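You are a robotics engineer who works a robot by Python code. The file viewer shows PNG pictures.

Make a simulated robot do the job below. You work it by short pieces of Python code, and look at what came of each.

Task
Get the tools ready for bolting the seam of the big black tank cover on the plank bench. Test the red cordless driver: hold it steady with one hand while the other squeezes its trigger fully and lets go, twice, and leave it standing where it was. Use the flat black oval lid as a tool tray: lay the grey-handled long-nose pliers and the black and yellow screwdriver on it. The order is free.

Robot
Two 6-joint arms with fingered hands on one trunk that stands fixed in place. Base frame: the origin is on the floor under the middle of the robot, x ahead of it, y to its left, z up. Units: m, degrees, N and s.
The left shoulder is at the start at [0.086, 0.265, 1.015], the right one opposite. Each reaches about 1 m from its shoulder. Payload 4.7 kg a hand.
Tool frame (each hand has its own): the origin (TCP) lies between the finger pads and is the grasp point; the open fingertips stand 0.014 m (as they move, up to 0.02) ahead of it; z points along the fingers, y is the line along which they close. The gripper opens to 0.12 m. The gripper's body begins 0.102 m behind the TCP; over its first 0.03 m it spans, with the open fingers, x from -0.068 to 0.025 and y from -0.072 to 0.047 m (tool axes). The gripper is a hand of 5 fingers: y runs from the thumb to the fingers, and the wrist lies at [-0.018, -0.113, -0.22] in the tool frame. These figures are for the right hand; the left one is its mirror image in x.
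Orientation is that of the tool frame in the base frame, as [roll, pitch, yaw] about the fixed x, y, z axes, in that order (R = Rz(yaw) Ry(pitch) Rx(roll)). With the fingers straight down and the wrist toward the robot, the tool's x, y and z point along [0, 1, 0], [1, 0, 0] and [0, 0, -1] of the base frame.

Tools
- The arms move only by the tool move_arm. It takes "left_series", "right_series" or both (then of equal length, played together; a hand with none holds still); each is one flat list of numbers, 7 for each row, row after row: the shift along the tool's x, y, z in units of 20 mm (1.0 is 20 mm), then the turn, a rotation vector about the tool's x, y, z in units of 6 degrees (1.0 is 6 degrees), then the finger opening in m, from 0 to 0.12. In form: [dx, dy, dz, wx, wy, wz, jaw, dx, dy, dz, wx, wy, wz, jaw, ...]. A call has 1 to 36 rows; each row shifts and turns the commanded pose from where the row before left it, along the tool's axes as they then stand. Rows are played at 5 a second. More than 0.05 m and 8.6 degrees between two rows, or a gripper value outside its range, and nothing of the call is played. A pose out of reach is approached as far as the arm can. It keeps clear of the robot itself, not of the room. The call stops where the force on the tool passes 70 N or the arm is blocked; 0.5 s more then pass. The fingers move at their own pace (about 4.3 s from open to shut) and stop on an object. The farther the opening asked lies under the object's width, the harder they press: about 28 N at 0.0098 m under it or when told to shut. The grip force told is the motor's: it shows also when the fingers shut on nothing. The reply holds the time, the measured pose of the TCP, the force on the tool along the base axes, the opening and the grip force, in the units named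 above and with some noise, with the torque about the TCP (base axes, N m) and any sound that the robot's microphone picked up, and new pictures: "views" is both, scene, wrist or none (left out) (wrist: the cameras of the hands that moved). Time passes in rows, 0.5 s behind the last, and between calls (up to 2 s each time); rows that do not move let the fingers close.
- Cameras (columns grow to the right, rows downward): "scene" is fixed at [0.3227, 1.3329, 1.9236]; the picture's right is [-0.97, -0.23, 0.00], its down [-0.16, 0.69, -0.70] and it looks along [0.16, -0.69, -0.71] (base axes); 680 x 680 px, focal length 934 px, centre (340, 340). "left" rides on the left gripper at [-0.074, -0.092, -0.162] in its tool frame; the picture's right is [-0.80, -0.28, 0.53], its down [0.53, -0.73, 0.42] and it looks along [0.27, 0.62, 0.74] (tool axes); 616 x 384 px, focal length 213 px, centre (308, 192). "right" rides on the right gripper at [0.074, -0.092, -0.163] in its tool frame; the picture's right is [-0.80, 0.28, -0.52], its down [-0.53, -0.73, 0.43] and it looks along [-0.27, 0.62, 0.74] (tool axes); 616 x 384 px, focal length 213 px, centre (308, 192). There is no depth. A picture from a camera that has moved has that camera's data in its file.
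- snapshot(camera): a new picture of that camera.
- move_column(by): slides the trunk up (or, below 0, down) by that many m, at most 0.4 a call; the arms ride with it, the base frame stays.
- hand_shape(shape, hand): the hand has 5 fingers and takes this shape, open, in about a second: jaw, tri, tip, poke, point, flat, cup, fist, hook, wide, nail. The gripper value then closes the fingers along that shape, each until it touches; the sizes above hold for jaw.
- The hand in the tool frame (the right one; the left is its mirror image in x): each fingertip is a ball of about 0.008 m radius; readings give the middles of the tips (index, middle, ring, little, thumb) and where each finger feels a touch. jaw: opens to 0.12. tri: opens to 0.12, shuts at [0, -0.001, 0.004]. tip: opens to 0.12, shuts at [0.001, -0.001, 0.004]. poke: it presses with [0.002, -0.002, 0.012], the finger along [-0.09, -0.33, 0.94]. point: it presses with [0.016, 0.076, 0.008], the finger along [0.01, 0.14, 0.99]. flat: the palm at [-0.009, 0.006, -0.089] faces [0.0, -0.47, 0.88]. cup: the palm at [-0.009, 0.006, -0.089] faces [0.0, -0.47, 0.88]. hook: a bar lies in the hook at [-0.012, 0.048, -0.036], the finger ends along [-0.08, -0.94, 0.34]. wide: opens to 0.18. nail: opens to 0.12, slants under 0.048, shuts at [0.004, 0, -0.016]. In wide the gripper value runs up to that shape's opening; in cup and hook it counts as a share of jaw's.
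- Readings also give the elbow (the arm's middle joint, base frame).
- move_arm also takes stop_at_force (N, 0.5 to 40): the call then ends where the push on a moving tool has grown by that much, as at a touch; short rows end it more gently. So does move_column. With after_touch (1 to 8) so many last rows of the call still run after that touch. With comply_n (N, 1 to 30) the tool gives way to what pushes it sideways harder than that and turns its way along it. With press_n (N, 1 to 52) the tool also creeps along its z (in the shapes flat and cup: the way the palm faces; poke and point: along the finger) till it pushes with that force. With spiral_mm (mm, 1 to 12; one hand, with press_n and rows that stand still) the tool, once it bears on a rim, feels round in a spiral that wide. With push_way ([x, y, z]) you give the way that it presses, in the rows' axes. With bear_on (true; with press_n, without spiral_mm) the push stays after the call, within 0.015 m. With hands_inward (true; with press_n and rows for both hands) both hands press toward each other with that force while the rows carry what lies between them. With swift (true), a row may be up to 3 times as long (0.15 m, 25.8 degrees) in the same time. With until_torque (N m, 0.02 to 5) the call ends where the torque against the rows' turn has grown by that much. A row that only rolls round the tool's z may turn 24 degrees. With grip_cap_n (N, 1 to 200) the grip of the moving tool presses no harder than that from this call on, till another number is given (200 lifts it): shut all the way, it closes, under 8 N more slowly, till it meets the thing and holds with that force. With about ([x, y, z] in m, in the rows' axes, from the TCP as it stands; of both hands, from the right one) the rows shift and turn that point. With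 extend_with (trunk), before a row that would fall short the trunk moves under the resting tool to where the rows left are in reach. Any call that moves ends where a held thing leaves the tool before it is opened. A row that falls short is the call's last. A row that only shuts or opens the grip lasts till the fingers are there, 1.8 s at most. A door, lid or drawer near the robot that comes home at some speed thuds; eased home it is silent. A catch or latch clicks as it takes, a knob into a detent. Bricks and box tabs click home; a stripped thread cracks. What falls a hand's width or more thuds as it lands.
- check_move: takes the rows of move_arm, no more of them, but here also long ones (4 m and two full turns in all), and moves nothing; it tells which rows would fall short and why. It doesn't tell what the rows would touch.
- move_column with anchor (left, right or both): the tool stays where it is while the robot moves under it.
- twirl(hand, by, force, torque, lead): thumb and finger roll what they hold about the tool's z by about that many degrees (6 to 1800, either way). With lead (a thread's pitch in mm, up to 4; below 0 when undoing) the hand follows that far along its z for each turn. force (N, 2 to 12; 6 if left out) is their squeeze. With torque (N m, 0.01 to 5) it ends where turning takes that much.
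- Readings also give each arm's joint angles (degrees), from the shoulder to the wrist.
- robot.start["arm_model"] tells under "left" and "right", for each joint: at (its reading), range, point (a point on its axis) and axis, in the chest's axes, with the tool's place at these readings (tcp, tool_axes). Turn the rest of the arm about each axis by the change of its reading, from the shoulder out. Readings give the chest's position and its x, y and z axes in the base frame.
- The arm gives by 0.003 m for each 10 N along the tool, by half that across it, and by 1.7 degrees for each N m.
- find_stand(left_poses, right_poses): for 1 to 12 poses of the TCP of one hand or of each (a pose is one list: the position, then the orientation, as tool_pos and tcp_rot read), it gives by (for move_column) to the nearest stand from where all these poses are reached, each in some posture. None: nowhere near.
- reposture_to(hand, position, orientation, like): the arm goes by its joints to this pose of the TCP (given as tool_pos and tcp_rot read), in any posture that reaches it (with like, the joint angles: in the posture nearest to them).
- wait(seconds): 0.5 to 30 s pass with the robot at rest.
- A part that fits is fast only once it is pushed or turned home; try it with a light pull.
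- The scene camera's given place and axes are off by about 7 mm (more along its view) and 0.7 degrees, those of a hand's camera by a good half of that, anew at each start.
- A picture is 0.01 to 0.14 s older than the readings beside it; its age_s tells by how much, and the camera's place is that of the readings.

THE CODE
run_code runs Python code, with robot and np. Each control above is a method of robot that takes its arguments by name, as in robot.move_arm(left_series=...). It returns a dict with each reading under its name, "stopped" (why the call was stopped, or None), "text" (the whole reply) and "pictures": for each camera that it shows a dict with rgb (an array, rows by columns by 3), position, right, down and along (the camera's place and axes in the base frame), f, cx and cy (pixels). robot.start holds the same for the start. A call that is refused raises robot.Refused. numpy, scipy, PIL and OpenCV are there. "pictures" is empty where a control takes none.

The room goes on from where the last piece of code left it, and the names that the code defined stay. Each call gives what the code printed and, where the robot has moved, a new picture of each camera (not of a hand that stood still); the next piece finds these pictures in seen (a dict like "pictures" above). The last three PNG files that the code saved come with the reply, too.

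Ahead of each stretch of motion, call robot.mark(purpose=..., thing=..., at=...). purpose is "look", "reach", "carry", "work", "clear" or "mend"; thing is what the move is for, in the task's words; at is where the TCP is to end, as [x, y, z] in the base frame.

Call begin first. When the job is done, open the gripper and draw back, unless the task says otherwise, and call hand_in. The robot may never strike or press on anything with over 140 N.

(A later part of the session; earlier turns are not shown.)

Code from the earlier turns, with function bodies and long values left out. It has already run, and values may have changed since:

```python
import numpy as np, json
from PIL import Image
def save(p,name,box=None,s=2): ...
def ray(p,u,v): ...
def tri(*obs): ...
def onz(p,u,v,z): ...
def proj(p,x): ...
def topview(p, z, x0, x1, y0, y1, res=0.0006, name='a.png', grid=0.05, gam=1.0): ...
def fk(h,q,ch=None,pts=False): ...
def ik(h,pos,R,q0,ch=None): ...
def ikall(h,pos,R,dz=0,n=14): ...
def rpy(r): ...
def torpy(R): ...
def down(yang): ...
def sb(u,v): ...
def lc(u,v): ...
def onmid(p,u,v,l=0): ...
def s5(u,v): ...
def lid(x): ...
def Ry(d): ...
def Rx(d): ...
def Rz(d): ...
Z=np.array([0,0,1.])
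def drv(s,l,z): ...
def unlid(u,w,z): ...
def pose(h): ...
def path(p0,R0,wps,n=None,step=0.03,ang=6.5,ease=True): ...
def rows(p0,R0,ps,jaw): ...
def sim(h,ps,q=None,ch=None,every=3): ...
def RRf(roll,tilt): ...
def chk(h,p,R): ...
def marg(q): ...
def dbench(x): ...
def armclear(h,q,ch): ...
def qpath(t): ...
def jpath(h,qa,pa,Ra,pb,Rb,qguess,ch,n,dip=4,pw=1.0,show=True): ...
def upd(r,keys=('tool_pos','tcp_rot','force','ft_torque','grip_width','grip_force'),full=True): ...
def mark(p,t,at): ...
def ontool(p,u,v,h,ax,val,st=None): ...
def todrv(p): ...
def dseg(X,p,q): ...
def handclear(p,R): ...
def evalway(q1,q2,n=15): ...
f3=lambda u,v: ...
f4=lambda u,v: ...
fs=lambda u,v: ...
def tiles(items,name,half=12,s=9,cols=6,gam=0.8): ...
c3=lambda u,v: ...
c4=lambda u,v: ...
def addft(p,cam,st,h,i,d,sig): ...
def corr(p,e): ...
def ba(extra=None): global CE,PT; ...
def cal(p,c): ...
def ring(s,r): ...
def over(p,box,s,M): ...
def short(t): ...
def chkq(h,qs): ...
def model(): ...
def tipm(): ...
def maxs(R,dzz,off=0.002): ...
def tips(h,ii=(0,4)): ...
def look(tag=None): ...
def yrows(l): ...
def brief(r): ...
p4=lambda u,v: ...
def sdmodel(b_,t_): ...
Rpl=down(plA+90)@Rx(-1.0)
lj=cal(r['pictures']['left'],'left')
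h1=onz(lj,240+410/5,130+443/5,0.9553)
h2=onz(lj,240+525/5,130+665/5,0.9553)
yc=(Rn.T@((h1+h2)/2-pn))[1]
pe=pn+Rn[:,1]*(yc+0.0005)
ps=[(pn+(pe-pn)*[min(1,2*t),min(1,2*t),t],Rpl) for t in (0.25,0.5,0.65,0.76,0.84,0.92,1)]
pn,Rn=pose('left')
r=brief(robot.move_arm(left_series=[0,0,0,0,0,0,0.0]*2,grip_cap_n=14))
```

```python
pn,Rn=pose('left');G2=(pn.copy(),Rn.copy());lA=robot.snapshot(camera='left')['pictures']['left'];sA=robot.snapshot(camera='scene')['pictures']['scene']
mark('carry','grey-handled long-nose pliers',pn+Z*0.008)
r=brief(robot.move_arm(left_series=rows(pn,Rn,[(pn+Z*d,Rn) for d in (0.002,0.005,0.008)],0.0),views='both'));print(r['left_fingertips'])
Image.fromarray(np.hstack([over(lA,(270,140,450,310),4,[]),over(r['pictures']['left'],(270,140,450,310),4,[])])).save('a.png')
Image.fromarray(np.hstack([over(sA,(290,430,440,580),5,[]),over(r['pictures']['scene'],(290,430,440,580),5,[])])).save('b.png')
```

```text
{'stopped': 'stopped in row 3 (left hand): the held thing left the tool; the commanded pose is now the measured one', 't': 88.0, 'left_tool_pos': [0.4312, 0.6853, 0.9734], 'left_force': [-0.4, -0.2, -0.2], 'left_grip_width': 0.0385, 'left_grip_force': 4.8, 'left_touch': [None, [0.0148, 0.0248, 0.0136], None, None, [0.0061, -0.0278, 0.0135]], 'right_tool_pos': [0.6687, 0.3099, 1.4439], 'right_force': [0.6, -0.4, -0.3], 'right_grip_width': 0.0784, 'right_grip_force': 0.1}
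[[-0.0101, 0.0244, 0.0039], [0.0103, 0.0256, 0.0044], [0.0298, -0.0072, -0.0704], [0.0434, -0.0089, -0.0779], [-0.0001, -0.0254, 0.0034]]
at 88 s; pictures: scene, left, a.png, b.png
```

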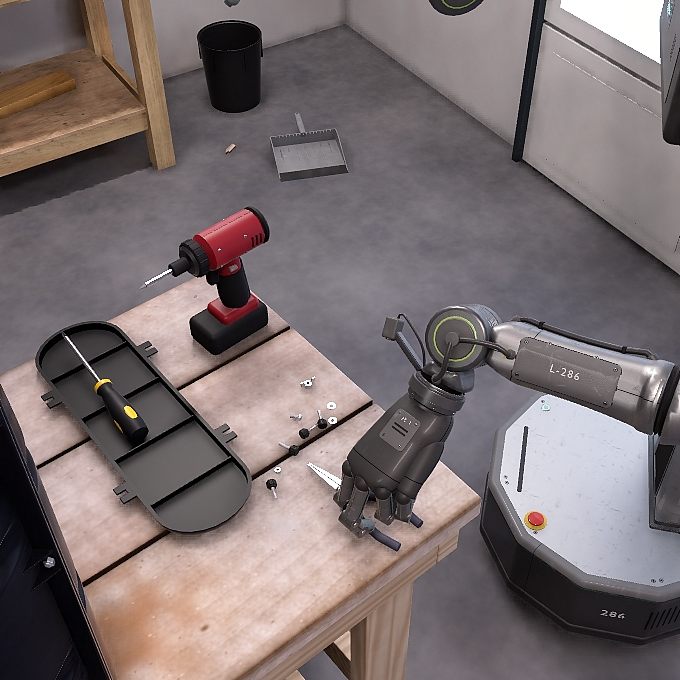

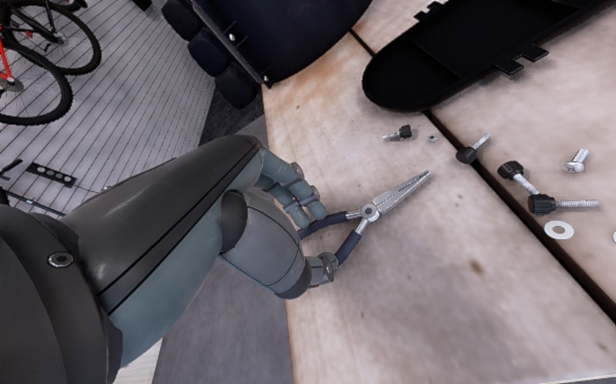

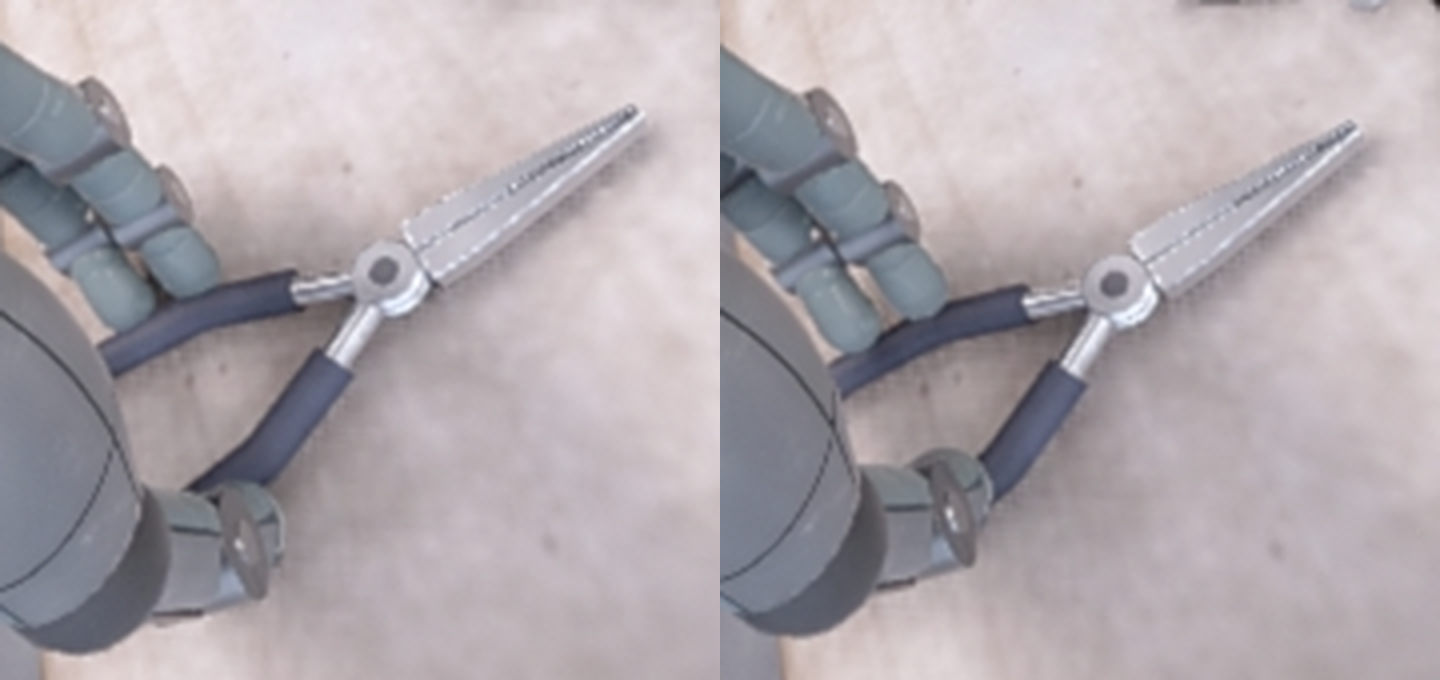

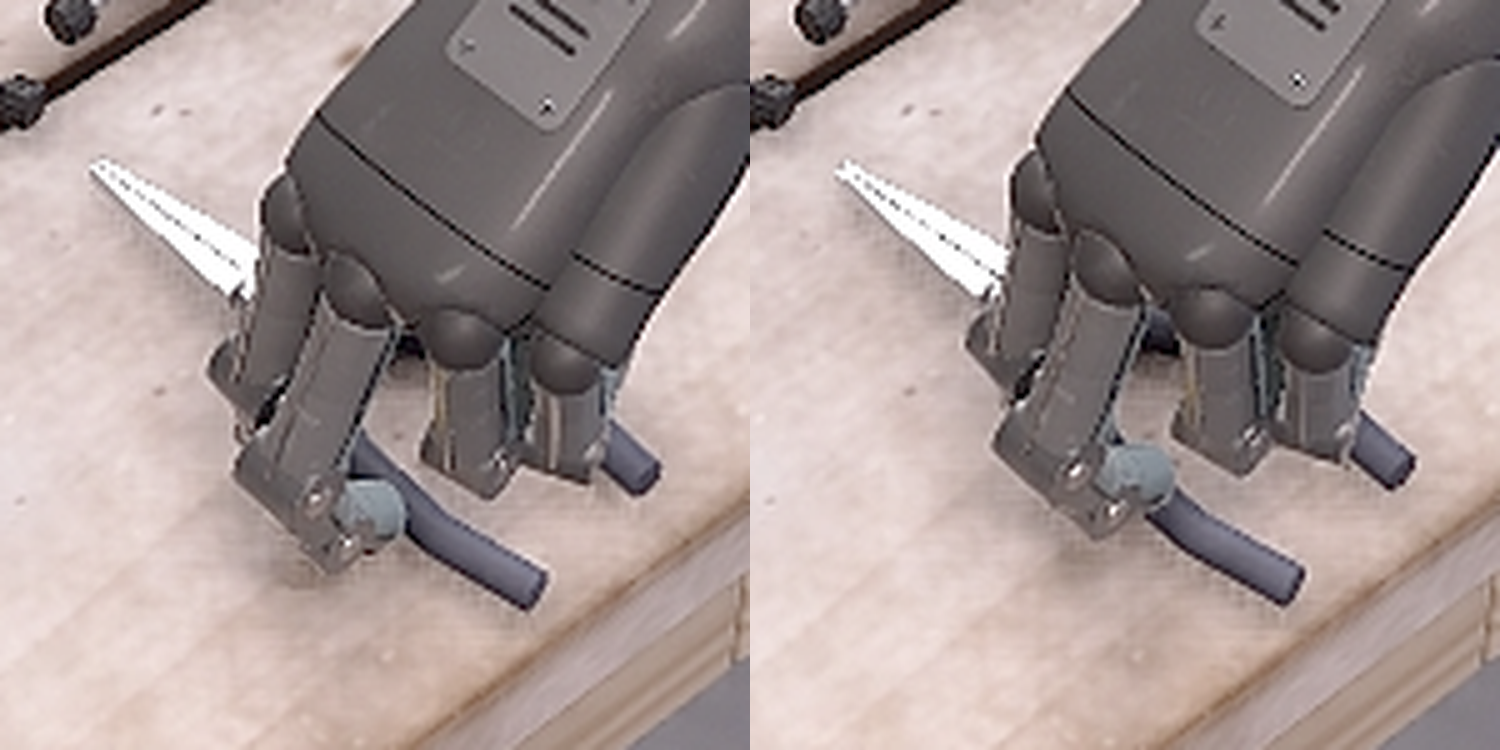

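```python
pn,Rn=pose('left');l15=cal(seen['left'],'left');s15=cal(seen['scene'],'scene')
plJ=onz(l15,270+(1112-720)/4,140+286/4,0.96);plT=onz(l15,270+(1360-720)/4,140+123/4,0.956);plD=plT-plJ;plD[2]=0;plD/=np.linalg.norm(plD);plA=np.degrees(np.arctan2(plD[1],plD[0]));print(plJ,plT,plA)
Rpl=down(plA+90);pe=plJ-0.024*plD;pe[2]=0.985
mark('mend','grey-handled long-nose pliers',pe)
ps=[(pn+Z*0.004,Rn),(pn+Z*0.009+0.003*plD,Rn)]+path(pn+Z*0.009+0.003*plD,Rn,[(pe,Rpl)],n=3)
r=brief(robot.move_arm(left_series=rows(pn,Rn,ps,[0.038,0.042,0.047,0.047,0.047])))
r=upd(robot.hand_shape(shape='nail',hand='left'))
```

```text
[0.4758 0.6582 0.96  ] [0.5332 0.6297 0.956 ] -26.405119200232594
{'stopped': None, 't': 89.5, 'left_tool_pos': [0.4543, 0.6702, 0.9861], 'left_force': [-0.2, -0.8, 0.1], 'left_grip_width': 0.0461, 'left_grip_force': 0.0, 'right_tool_pos': [0.6691, 0.3098, 1.4437], 'right_force': [-0.2, -0.3, 0.6], 'right_grip_width': 0.0784, 'right_grip_force': 0.0}
t: 90.4
left_tool_pos: [0.4548, 0.6702, 0.9856]
left_tcp_rot: [180.0, 0.0, 153.8]
left_force: [0.0, -0.3, 0.0]
left_ft_torque: [0.03, 0.01, 0.04]
left_grip_width: 0.1165
left_grip_force: 0.0
left_shape: nail
left_fingertips: [[-0.0009, 0.0679, 0.0033], [0.0097, -0.0052, -0.0526], [0.0294, -0.0093, -0.0657], [0.0429, -0.0097, -0.0727], [0.0003, -0.069, 0.0036]]
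left_joint angles: [-6.7, 62.3, 0.0, 112.5, 25.2, -88.2, 80.9]
left_elbow: [0.0635, 0.6443, 1.2001]
right_tool_pos: [0.6686, 0.3098, 1.4439]
right_tcp_rot: [119.5, 35.5, -171.8]
right_force: [0.4, 0.6, 0.2]
right_ft_torque: [0.0, -0.03, 0.02]
right_grip_width: 0.0784
right_grip_force: 0.1
right_shape: tri
right_fingertips: [[0.0102, 0.0483, 0.005], [-0.0097, 0.0462, 0.0053], [-0.0305, -0.008, -0.0657], [-0.0426, -0.0105, -0.0736], [-0.0002, -0.0492, 0.0033]]
right_joint angles: [76.1, -10.4, 0.0, 56.2, 93.9, -69.5, -90.4]
right_elbow: [0.4664, -0.0915, 1.3045]
trunk travel left (down, up): [-0.877, 0.063]
chest position: [0.0055, 0.0047, 1.4004]
chest axes: [[1.0, 0.0, -0.0037], [0.0, 1.0, -0.0031], [0.0037, 0.0031, 1.0]]
at 90 s; pictures: scene, left
```

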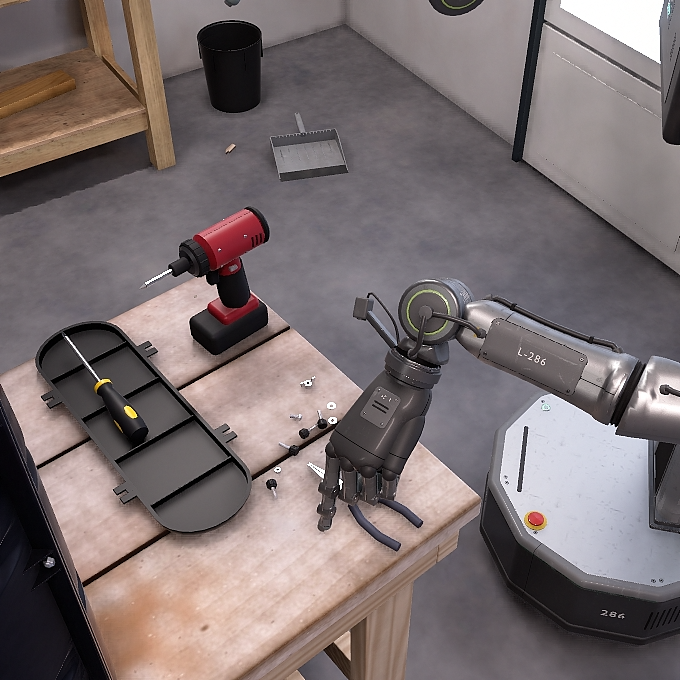

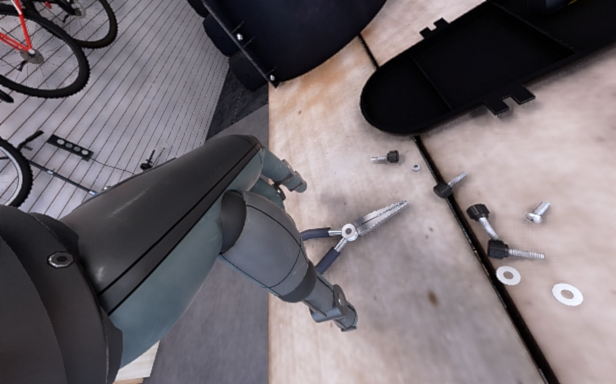

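```python
pn,Rn=pose('left');pe=pn.copy();pe[2]=0.977
mark('mend','grey-handled long-nose pliers',pe)
r=brief(robot.move_arm(left_series=rows(pn,Rn,path(pn,Rn,[(pe,Rn)],n=14),0.046),grip_cap_n=12,views='both'));print(r['left_fingertips'])
l16=cal(r['pictures']['left'],'left')
Image.fromarray(over(l16,(250,140,440,330),6,tipm())).save('a.png')
Image.fromarray(over(cal(r['pictures']['scene'],'scene'),(290,430,440,580),7,tipm())).save('b.png')
rr=robot.snapshot(camera='right')['pictures']['right'];Image.fromarray(over(cal(rr,'right'),(0,150,130,300),7,tipm())).save('c.png')
```

```text
{'stopped': None, 't': 95.2, 'left_tool_pos': [0.4539, 0.6691, 0.977], 'left_force': [0.0, -0.5, -0.2], 'left_grip_width': 0.0458, 'left_grip_force': 0.1, 'right_tool_pos': [0.6687, 0.31, 1.4438], 'right_force': [0.0, 0.6, -0.7], 'right_grip_width': 0.0784, 'right_grip_force': 0.1}
[[-0.0019, 0.0313, -0.015], [0.0099, -0.0041, -0.0555], [0.0294, -0.0093, -0.0657], [0.0444, -0.0092, -0.074], [-0.0018, -0.0323, -0.0168]]
at 95 s; pictures: scene, left, a.png, b.png, c.png
```

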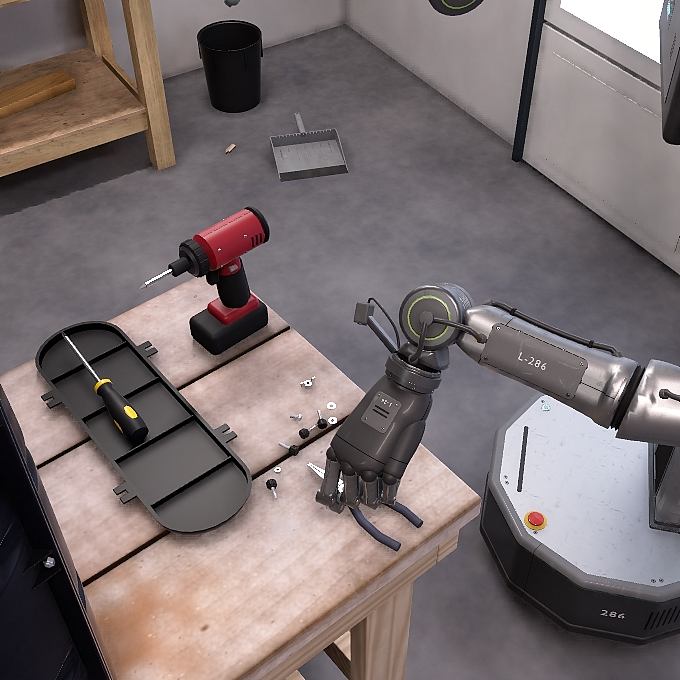

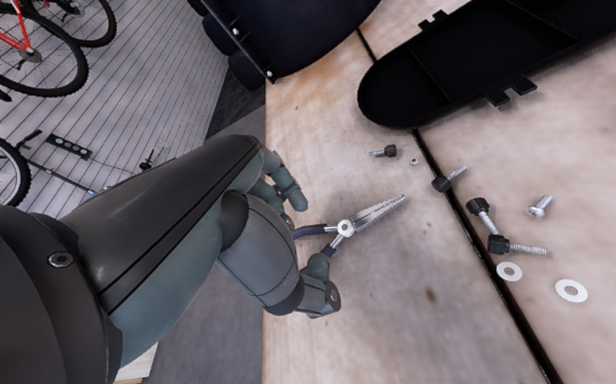

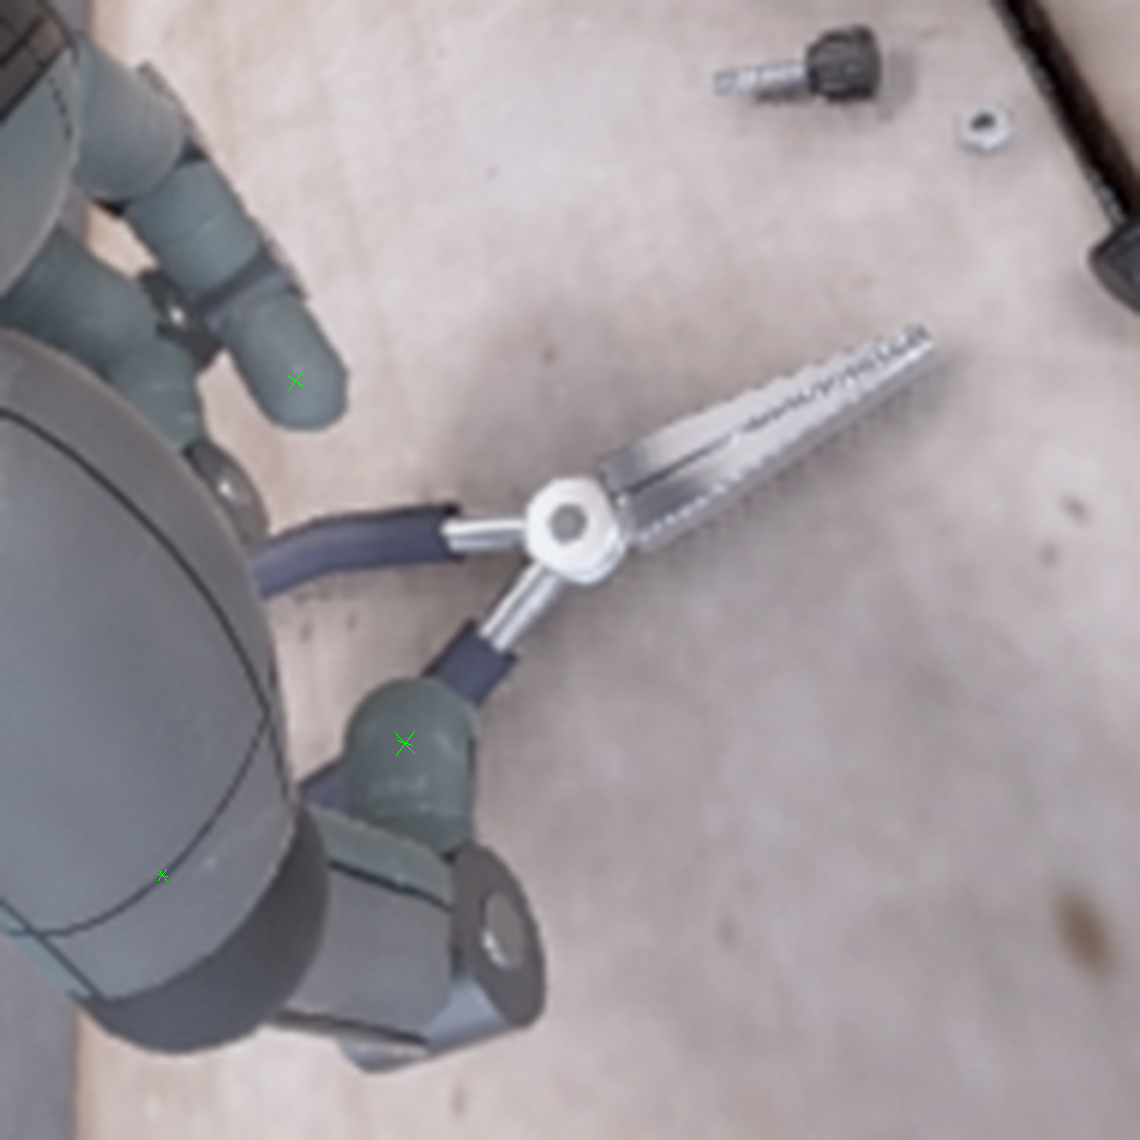

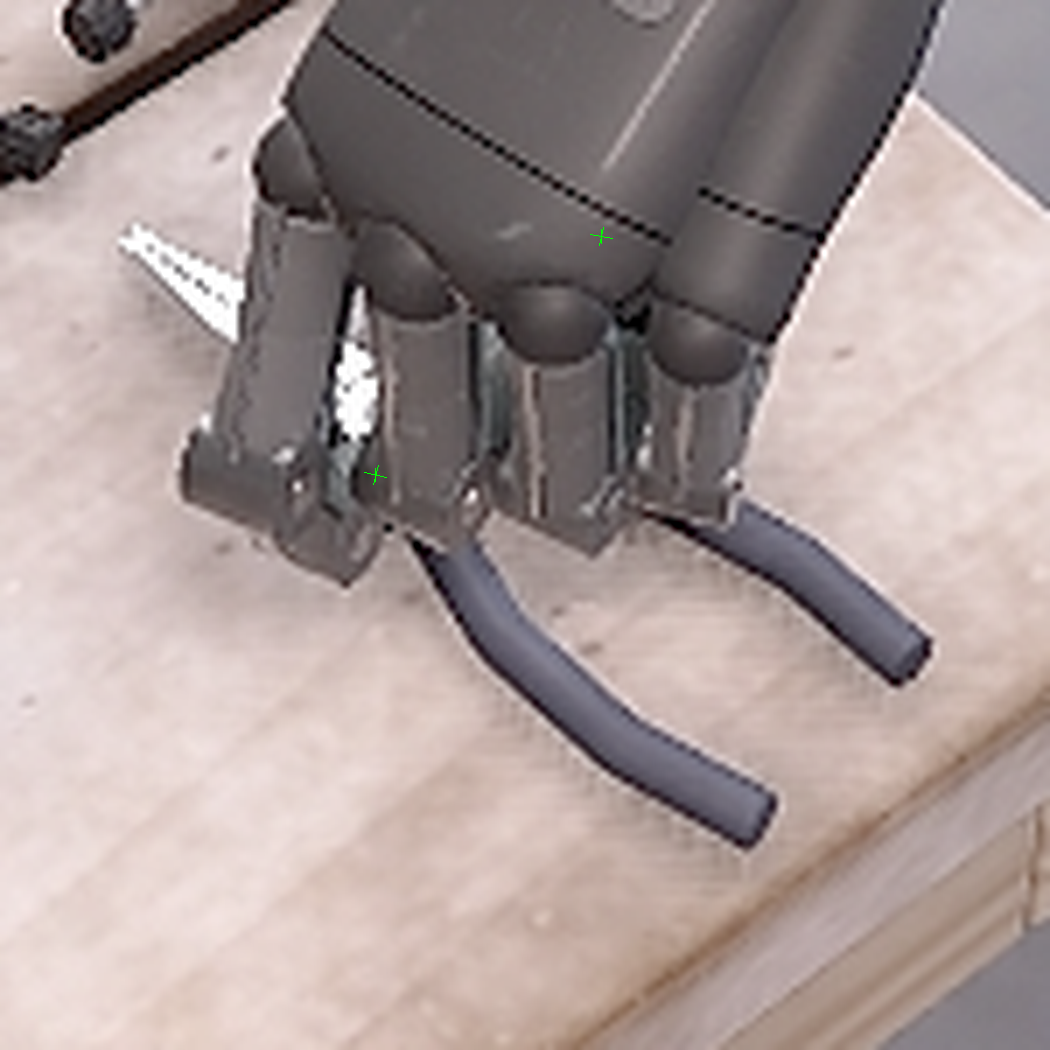

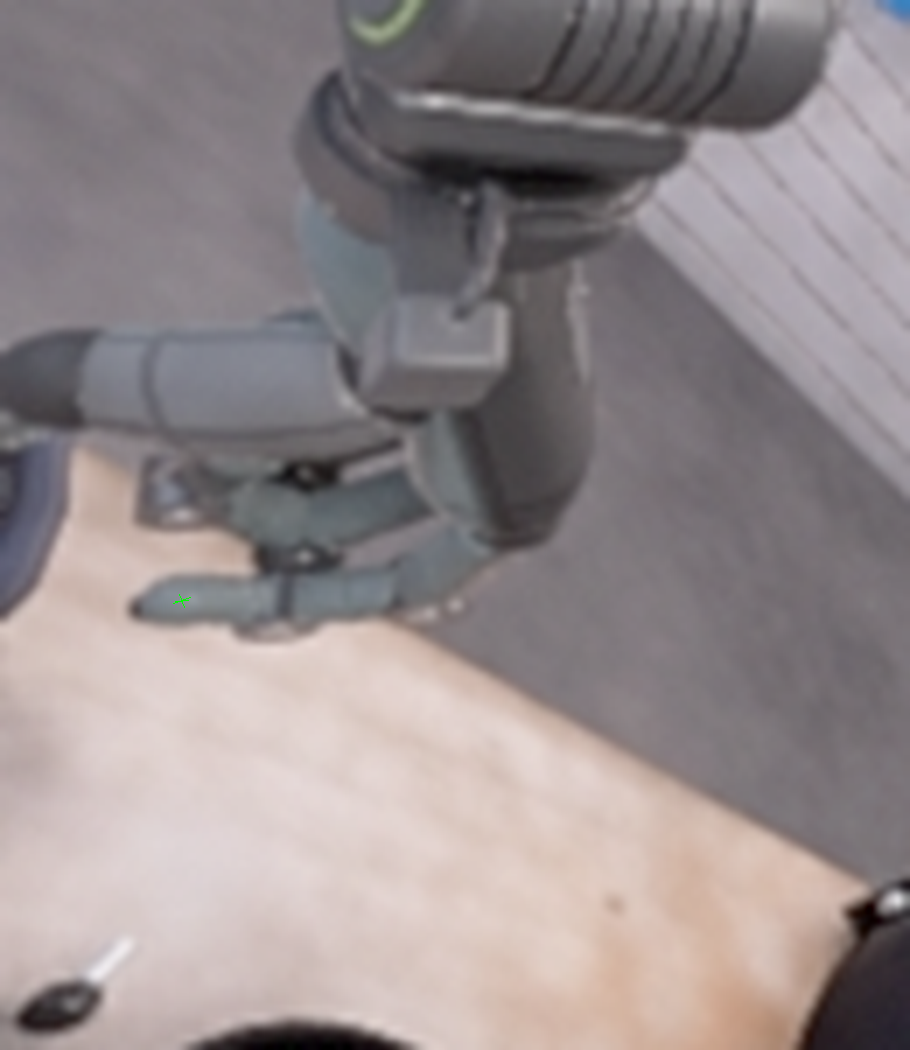

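```python
pn,Rn=pose('left')
tl=lambda u,v,z:Rn.T@(onz(l16,250+u/6,140+v/6,z)-pn)
for nm,uv,z in [('joint',(568,522),0.96),('tip',(930,335),0.956),('h1 front',(455,503),.955),('h1 o',(345,513),.955),('h2 front',(517,660),.955),('h2 o',(480,705),.955),('h1 c',(455,535),.955),('h2 c',(495,640),.955)]: print(nm,tl(*uv,z))
m=(tl(455,535,.955)+tl(495,640,.955))/2
pe=pn+Rn@[m[0]+0.005+0.0025,m[1]+0.0005,0];pe[2]=0.941;print(m,pe-pn)
mark('mend','grey-handled long-nose pliers',pe+Z*0.004)
ps=[(pn+(pe-pn)*[min(1,2.5*t),min(1,2.5*t),t],Rn) for t in (0.13,0.26,0.4,0.53,0.65,0.74,0.8,0.85,0.9,0.95,1)]
r=brief(robot.move_arm(left_series=rows(pn,Rn,ps,0.046),stop_at_force=3,views='both'));print(r['left_fingertips'])
Image.fromarray(over(r['pictures']['left'],(250,140,440,330),6,[])).save('a.png')
```

```text
joint [-0.0263  0.001   0.017 ]
tip [-0.0889  0.0003  0.021 ]
h1 front [-0.0076  0.0176  0.022 ]
h1 o [0.0134 0.0277 0.022 ]
h2 front [-0.0077 -0.0135  0.022 ]
h2 o [ 0.0011 -0.0172  0.022 ]
h1 c [-0.0054  0.012   0.022 ]
h2 c [-0.0054 -0.0086  0.022 ]
[-0.0054  0.0017  0.022 ] [-0.0009  0.0029 -0.036 ]
{'stopped': "stopped in row 11 (left hand): the force on the tool changed by as much as was asked; the commanded pose now lies on the row's line, as far along as the tool got", 't': 98.1, 'left_tool_pos': [0.4538, 0.6744, 0.9439], 'left_force': [0.8, -0.6, 0.9], 'left_grip_width': 0.0459, 'left_grip_force': 0.1, 'left_touch': [[-0.0057, 0.0273, -0.0057], None, None, None, None], 'right_tool_pos': [0.6686, 0.3102, 1.4438], 'right_force': [-0.7, 0.8, -0.3], 'right_grip_width': 0.0784, 'right_grip_force': 0.0}
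[[-0.0019, 0.0313, -0.015], [0.0099, -0.0041, -0.0555], [0.0294, -0.0093, -0.0657], [0.0444, -0.0092, -0.074], [-0.0018, -0.0323, -0.0168]]
at 98 s; pictures: scene, left, a.png
```

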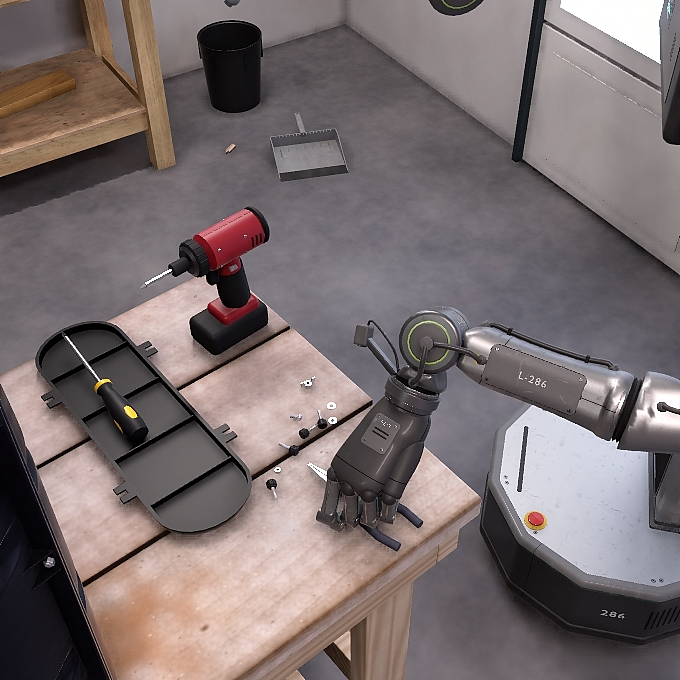

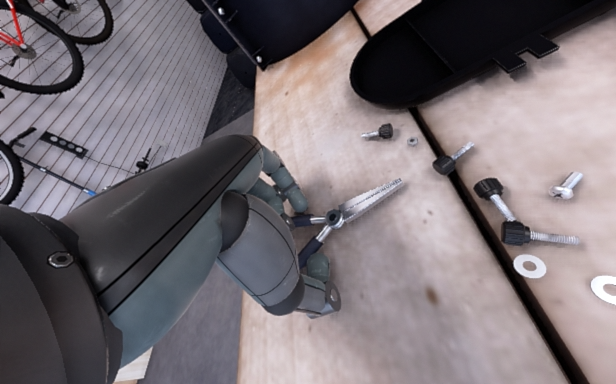

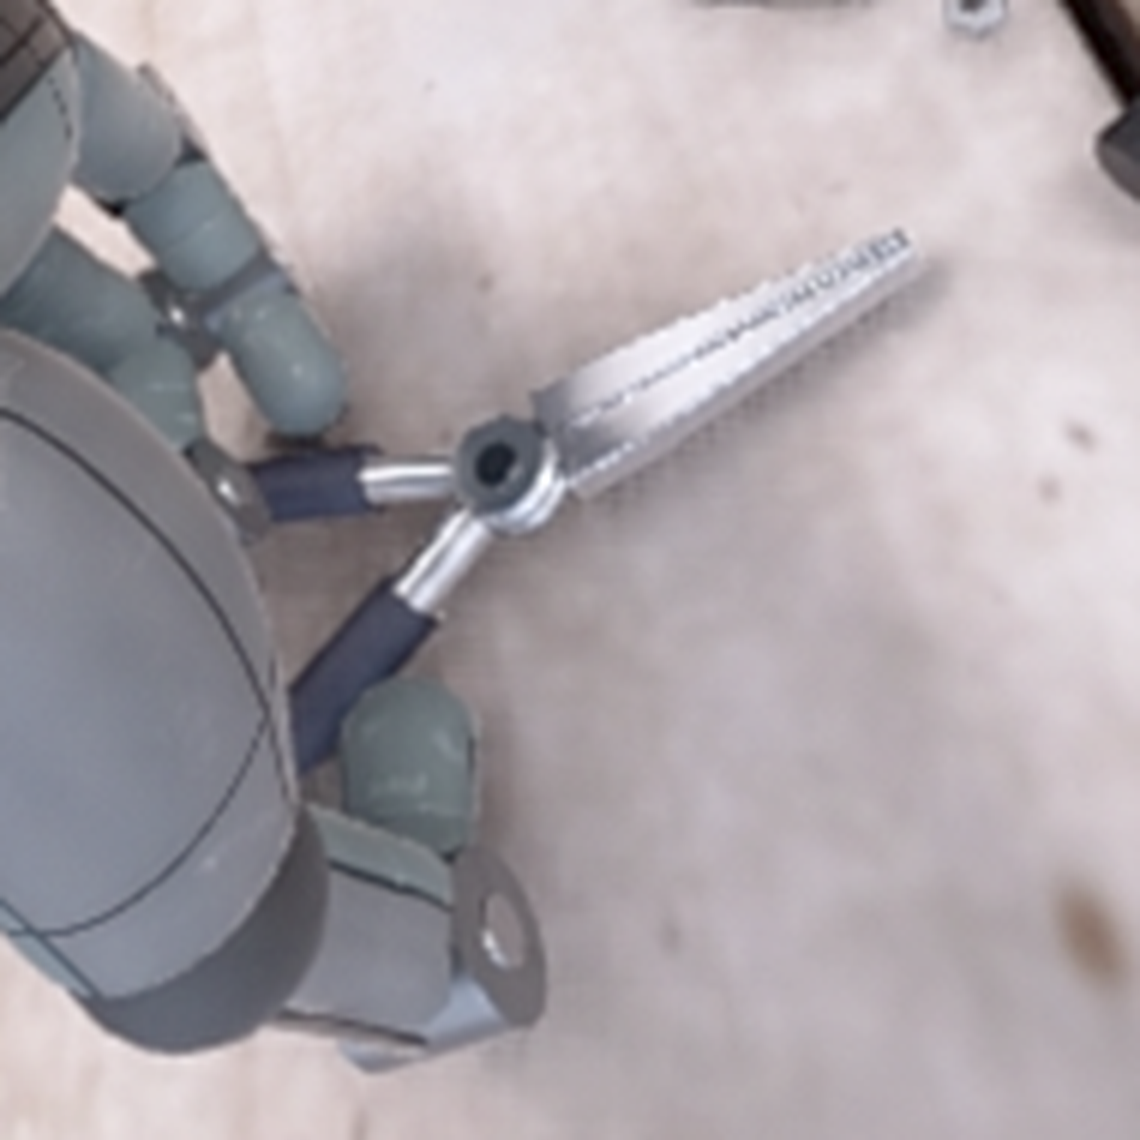

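```python
pn,Rn=pose('left');R2=Rn@Rx(-1.5);p2=pn-0.001*Rn[:,1]-0.0006*Z
r=brief(robot.move_arm(left_series=rows(pn,Rn,[(p2,R2)]*5,[0.046,0.046,0.0,0.0,0.0]),press_n=3,grip_cap_n=12,views='both'));print(r['left_fingertips']);print(r['text'][-400:])
lA=r['pictures']['left'];sA=r['pictures']['scene']
Image.fromarray(over(lA,(250,140,440,330),6,[])).save('a.png')
```

```text
{'stopped': None, 't': 100.9, 'left_tool_pos': [0.4525, 0.6721, 0.9422], 'left_force': [-0.4, 0.2, 4.0], 'left_mean force': [-0.57, -0.31, 2.94], 'left_grip_width': 0.0304, 'left_grip_force': 12.1, 'left_touch': [[-0.0006, 0.0187, -0.0105], None, None, None, [-0.0013, -0.0197, -0.0132]], 'right_tool_pos': [0.6683, 0.3097, 1.4442], 'right_force': [1.2, 0.0, 0.4], 'right_mean force': [-0.05, 0.01, -0.04], 'right_grip_width': 0.0784, 'right_grip_force': 0.1}
[[-0.003, 0.0232, -0.0149], [0.0103, -0.0027, -0.07], [0.0293, -0.0057, -0.0774], [0.0441, -0.0063, -0.084], [-0.0033, -0.0244, -0.0169]]
8, -0.0657], [-0.0426, -0.0105, -0.0736], [-0.0002, -0.0492, 0.0033]]
right_joint angles: [76.2, -10.4, 0.0, 56.0, 93.9, -69.5, -90.5]
right_elbow: [0.4705, -0.0876, 1.302]
left joints allow a turn about the tool's z of: [180.0, -40.0]
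trunk travel left (down, up): [-0.878, 0.062]
chest position: [0.0057, 0.0038, 1.4003]
chest axes: [[1.0, 0.0, -0.0033], [0.0, 1.0, -0.0027], [0.0033, 0.0027, 1.0]]
at 101 s; pictures: scene, left, a.png
```

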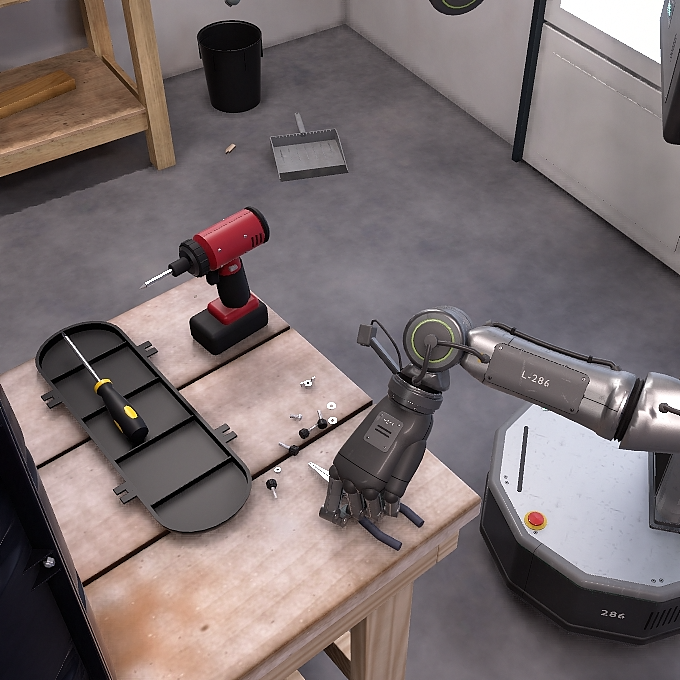

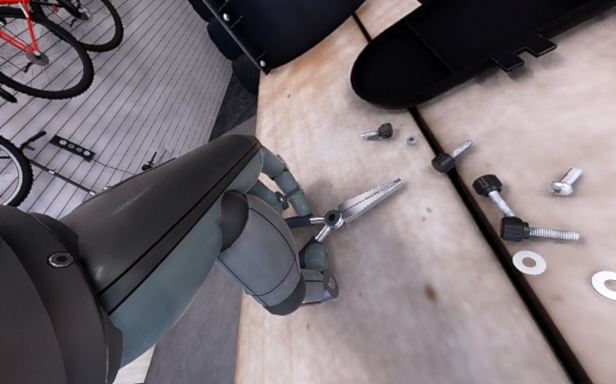

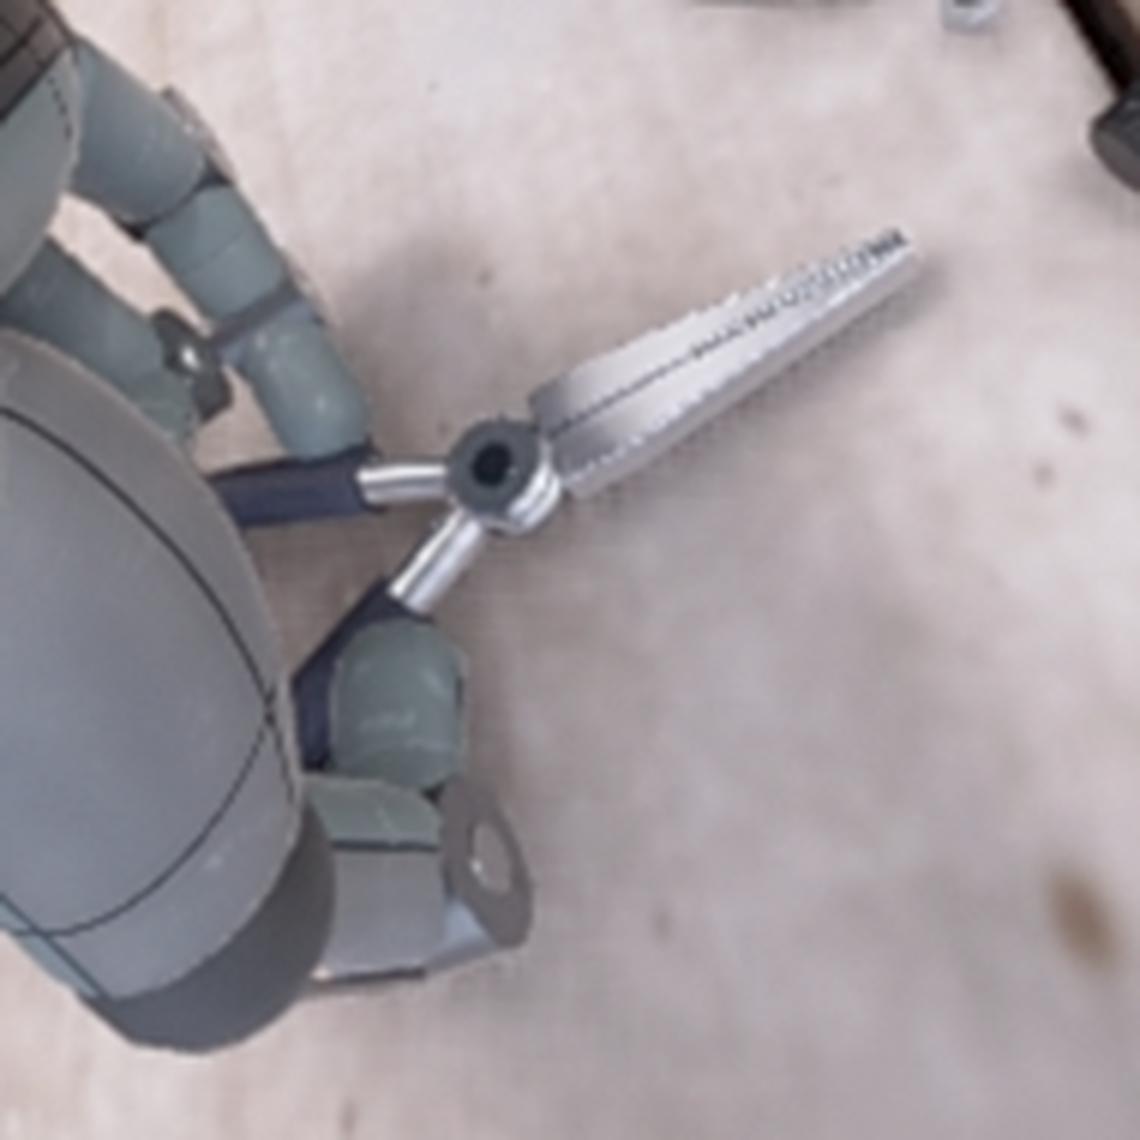

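```python
pn,Rn=pose('left');G3=(pn.copy(),Rn.copy())
mark('carry','grey-handled long-nose pliers',pn+Z*0.012)
r=brief(robot.move_arm(left_series=rows(pn,Rn,[(pn+Z*d,Rn) for d in (0.002,0.005,0.009,0.012)],0.0),views='both'));print(r['left_fingertips'])
def cmp(r):
    Image.fromarray(np.hstack([over(lA,(250,140,430,310),4,[]),over(r['pictures']['left'],(250,140,430,310),4,[])])).save('a.png')
    Image.fromarray(np.hstack([over(sA,(290,430,440,580),5,[]),over(r['pictures']['scene'],(290,430,440,580),5,[])])).save('b.png')
cmp(r)
```

```text
{'stopped': None, 't': 102.3, 'left_tool_pos': [0.4522, 0.6724, 0.952], 'left_force': [0.6, -0.5, -1.0], 'left_grip_width': 0.0305, 'left_grip_force': 11.5, 'left_touch': [[0.0017, 0.0182, -0.0111], None, None, None, [0.0004, -0.0182, -0.0109]], 'right_tool_pos': [0.6688, 0.3101, 1.4438], 'right_force': [-0.5, 1.0, 0.4], 'right_grip_width': 0.0784, 'right_grip_force': 0.0}
[[-0.003, 0.0232, -0.0149], [0.0103, -0.0027, -0.07], [0.0299, -0.0053, -0.0767], [0.0433, -0.0058, -0.0845], [-0.0033, -0.0244, -0.0169]]
at 102 s; pictures: scene, left, a.png, b.png
```

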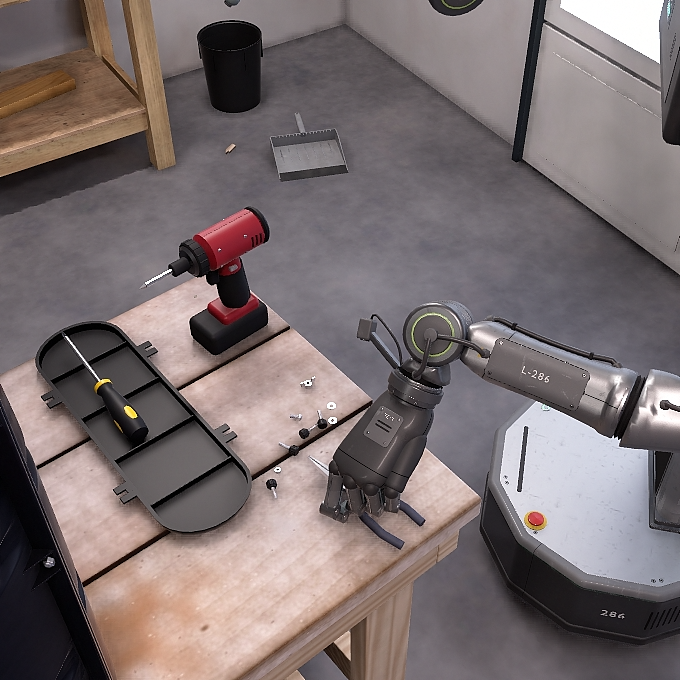

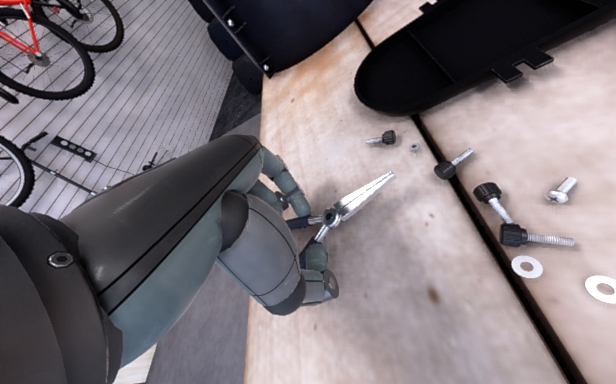

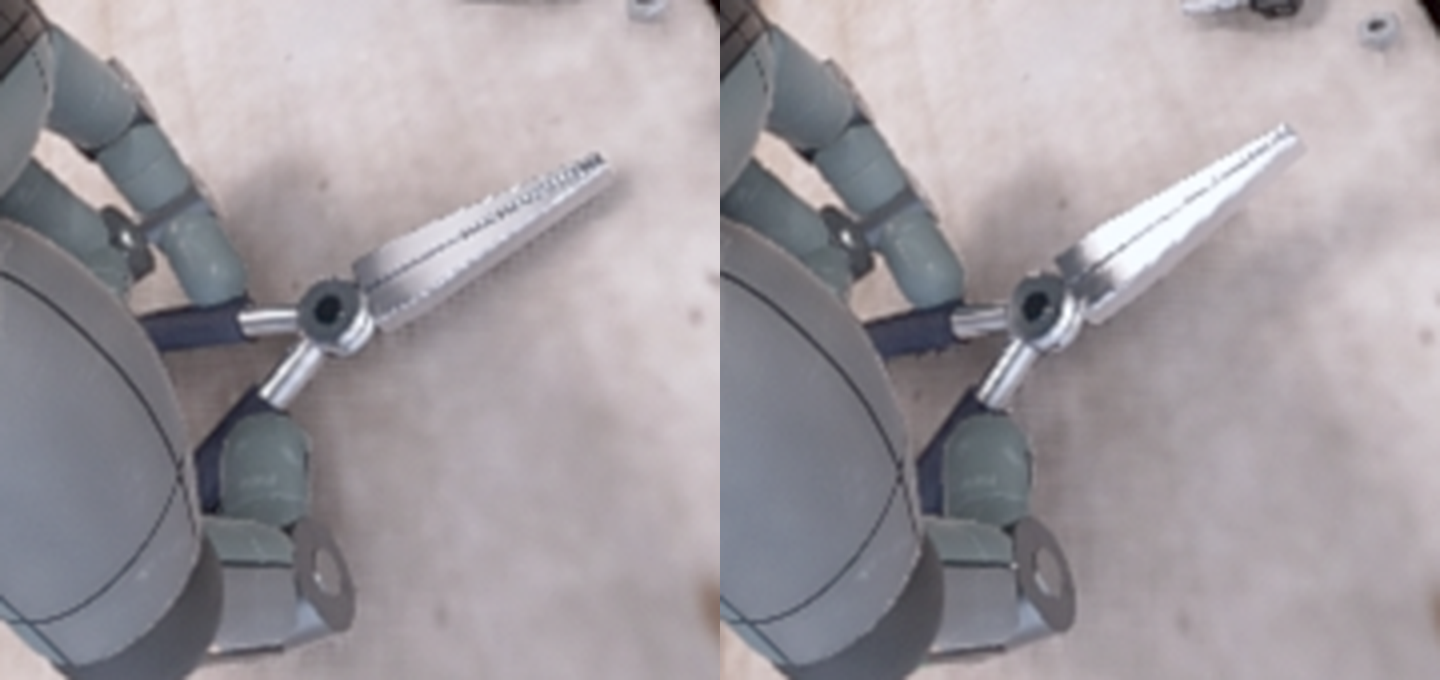

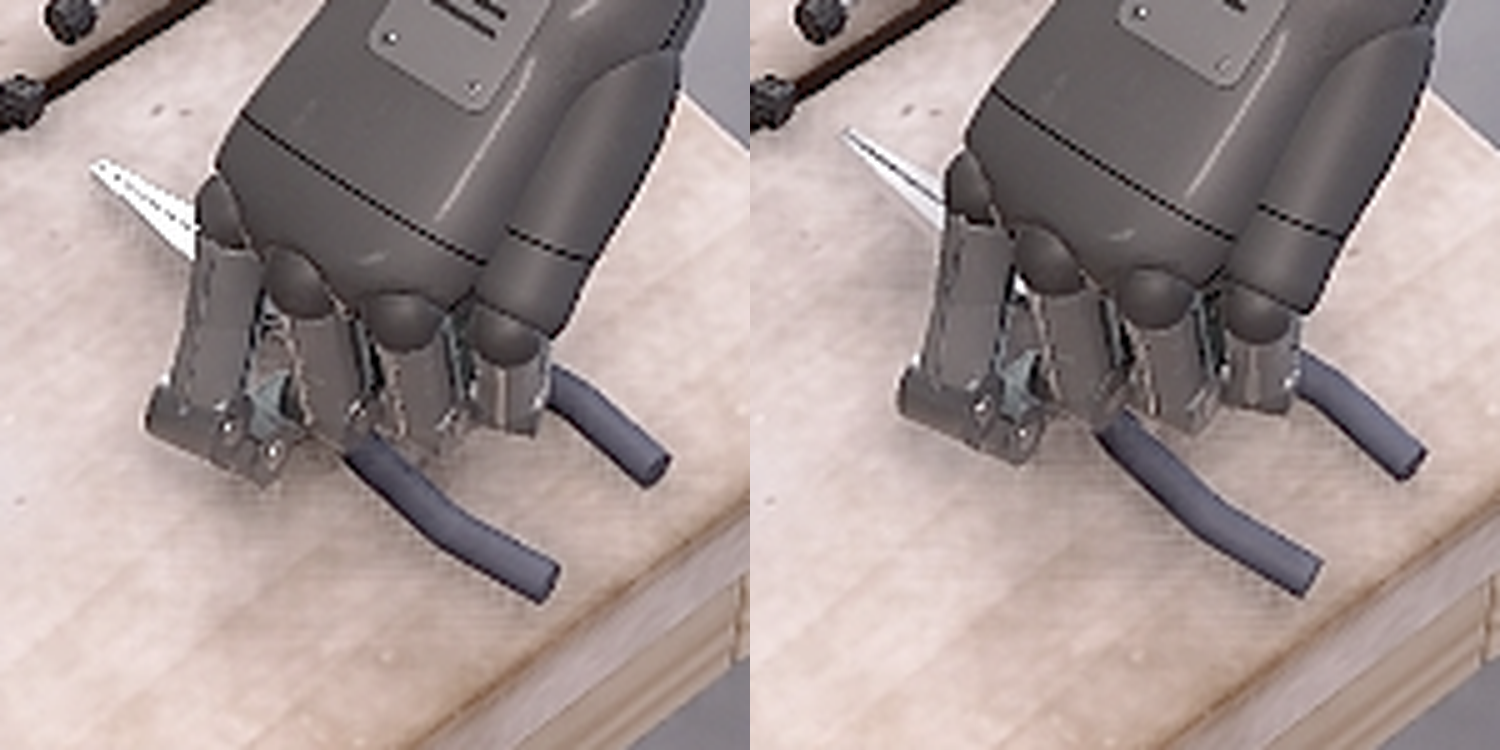

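```python
lA=r['pictures']['left'];sA=r['pictures']['scene'];pn,Rn=pose('left')
mark('carry','grey-handled long-nose pliers',pn+Z*0.022)
r=brief(robot.move_arm(left_series=rows(pn,Rn,[(pn+Z*d,Rn) for d in (0.004,0.011,0.018,0.022)],0.0),views='both'));print(r['left_fingertips']);cmp(r)
s17=cal(r['pictures']['scene'],'scene')
print('sd butt',lid(onz(s17,141,440,0.967)),lid(onz(s17,148,433,0.967)),lid(onz(s17,132,445,0.967)),'widest',lid(onz(s17,137,413,0.969)),'collar',lid(onz(s17,103,385,0.975)),'tip',lid(onz(s17,62,333,0.983)))
```

```text
{'stopped': None, 't': 103.7, 'left_tool_pos': [0.4534, 0.6729, 0.9756], 'left_force': [-0.5, 0.0, -1.1], 'left_grip_width': 0.0277, 'left_grip_force': 11.8, 'left_touch': [[-0.0003, 0.0163, -0.01], None, None, None, [0.0006, -0.0185, -0.0105]], 'right_tool_pos': [0.6689, 0.3101, 1.4437], 'right_force': [0.5, 0.8, -0.7], 'right_grip_width': 0.0784, 'right_grip_force': 0.0}
[[-0.0035, 0.0219, -0.0129], [0.0103, -0.0027, -0.07], [0.0299, -0.0053, -0.0767], [0.0433, -0.0058, -0.0845], [-0.0022, -0.0256, -0.0162]]
sd butt [-0.0425  0.0184  0.967 ] [-0.038   0.0052  0.967 ] [-0.0424  0.0317  0.967 ] widest [-0.0005 -0.0004  0.969 ] collar [0.0677 0.0122 0.975 ] tip [0.1871 0.0114 0.983 ]
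at 104 s; pictures: scene, left, a.png, b.png
```

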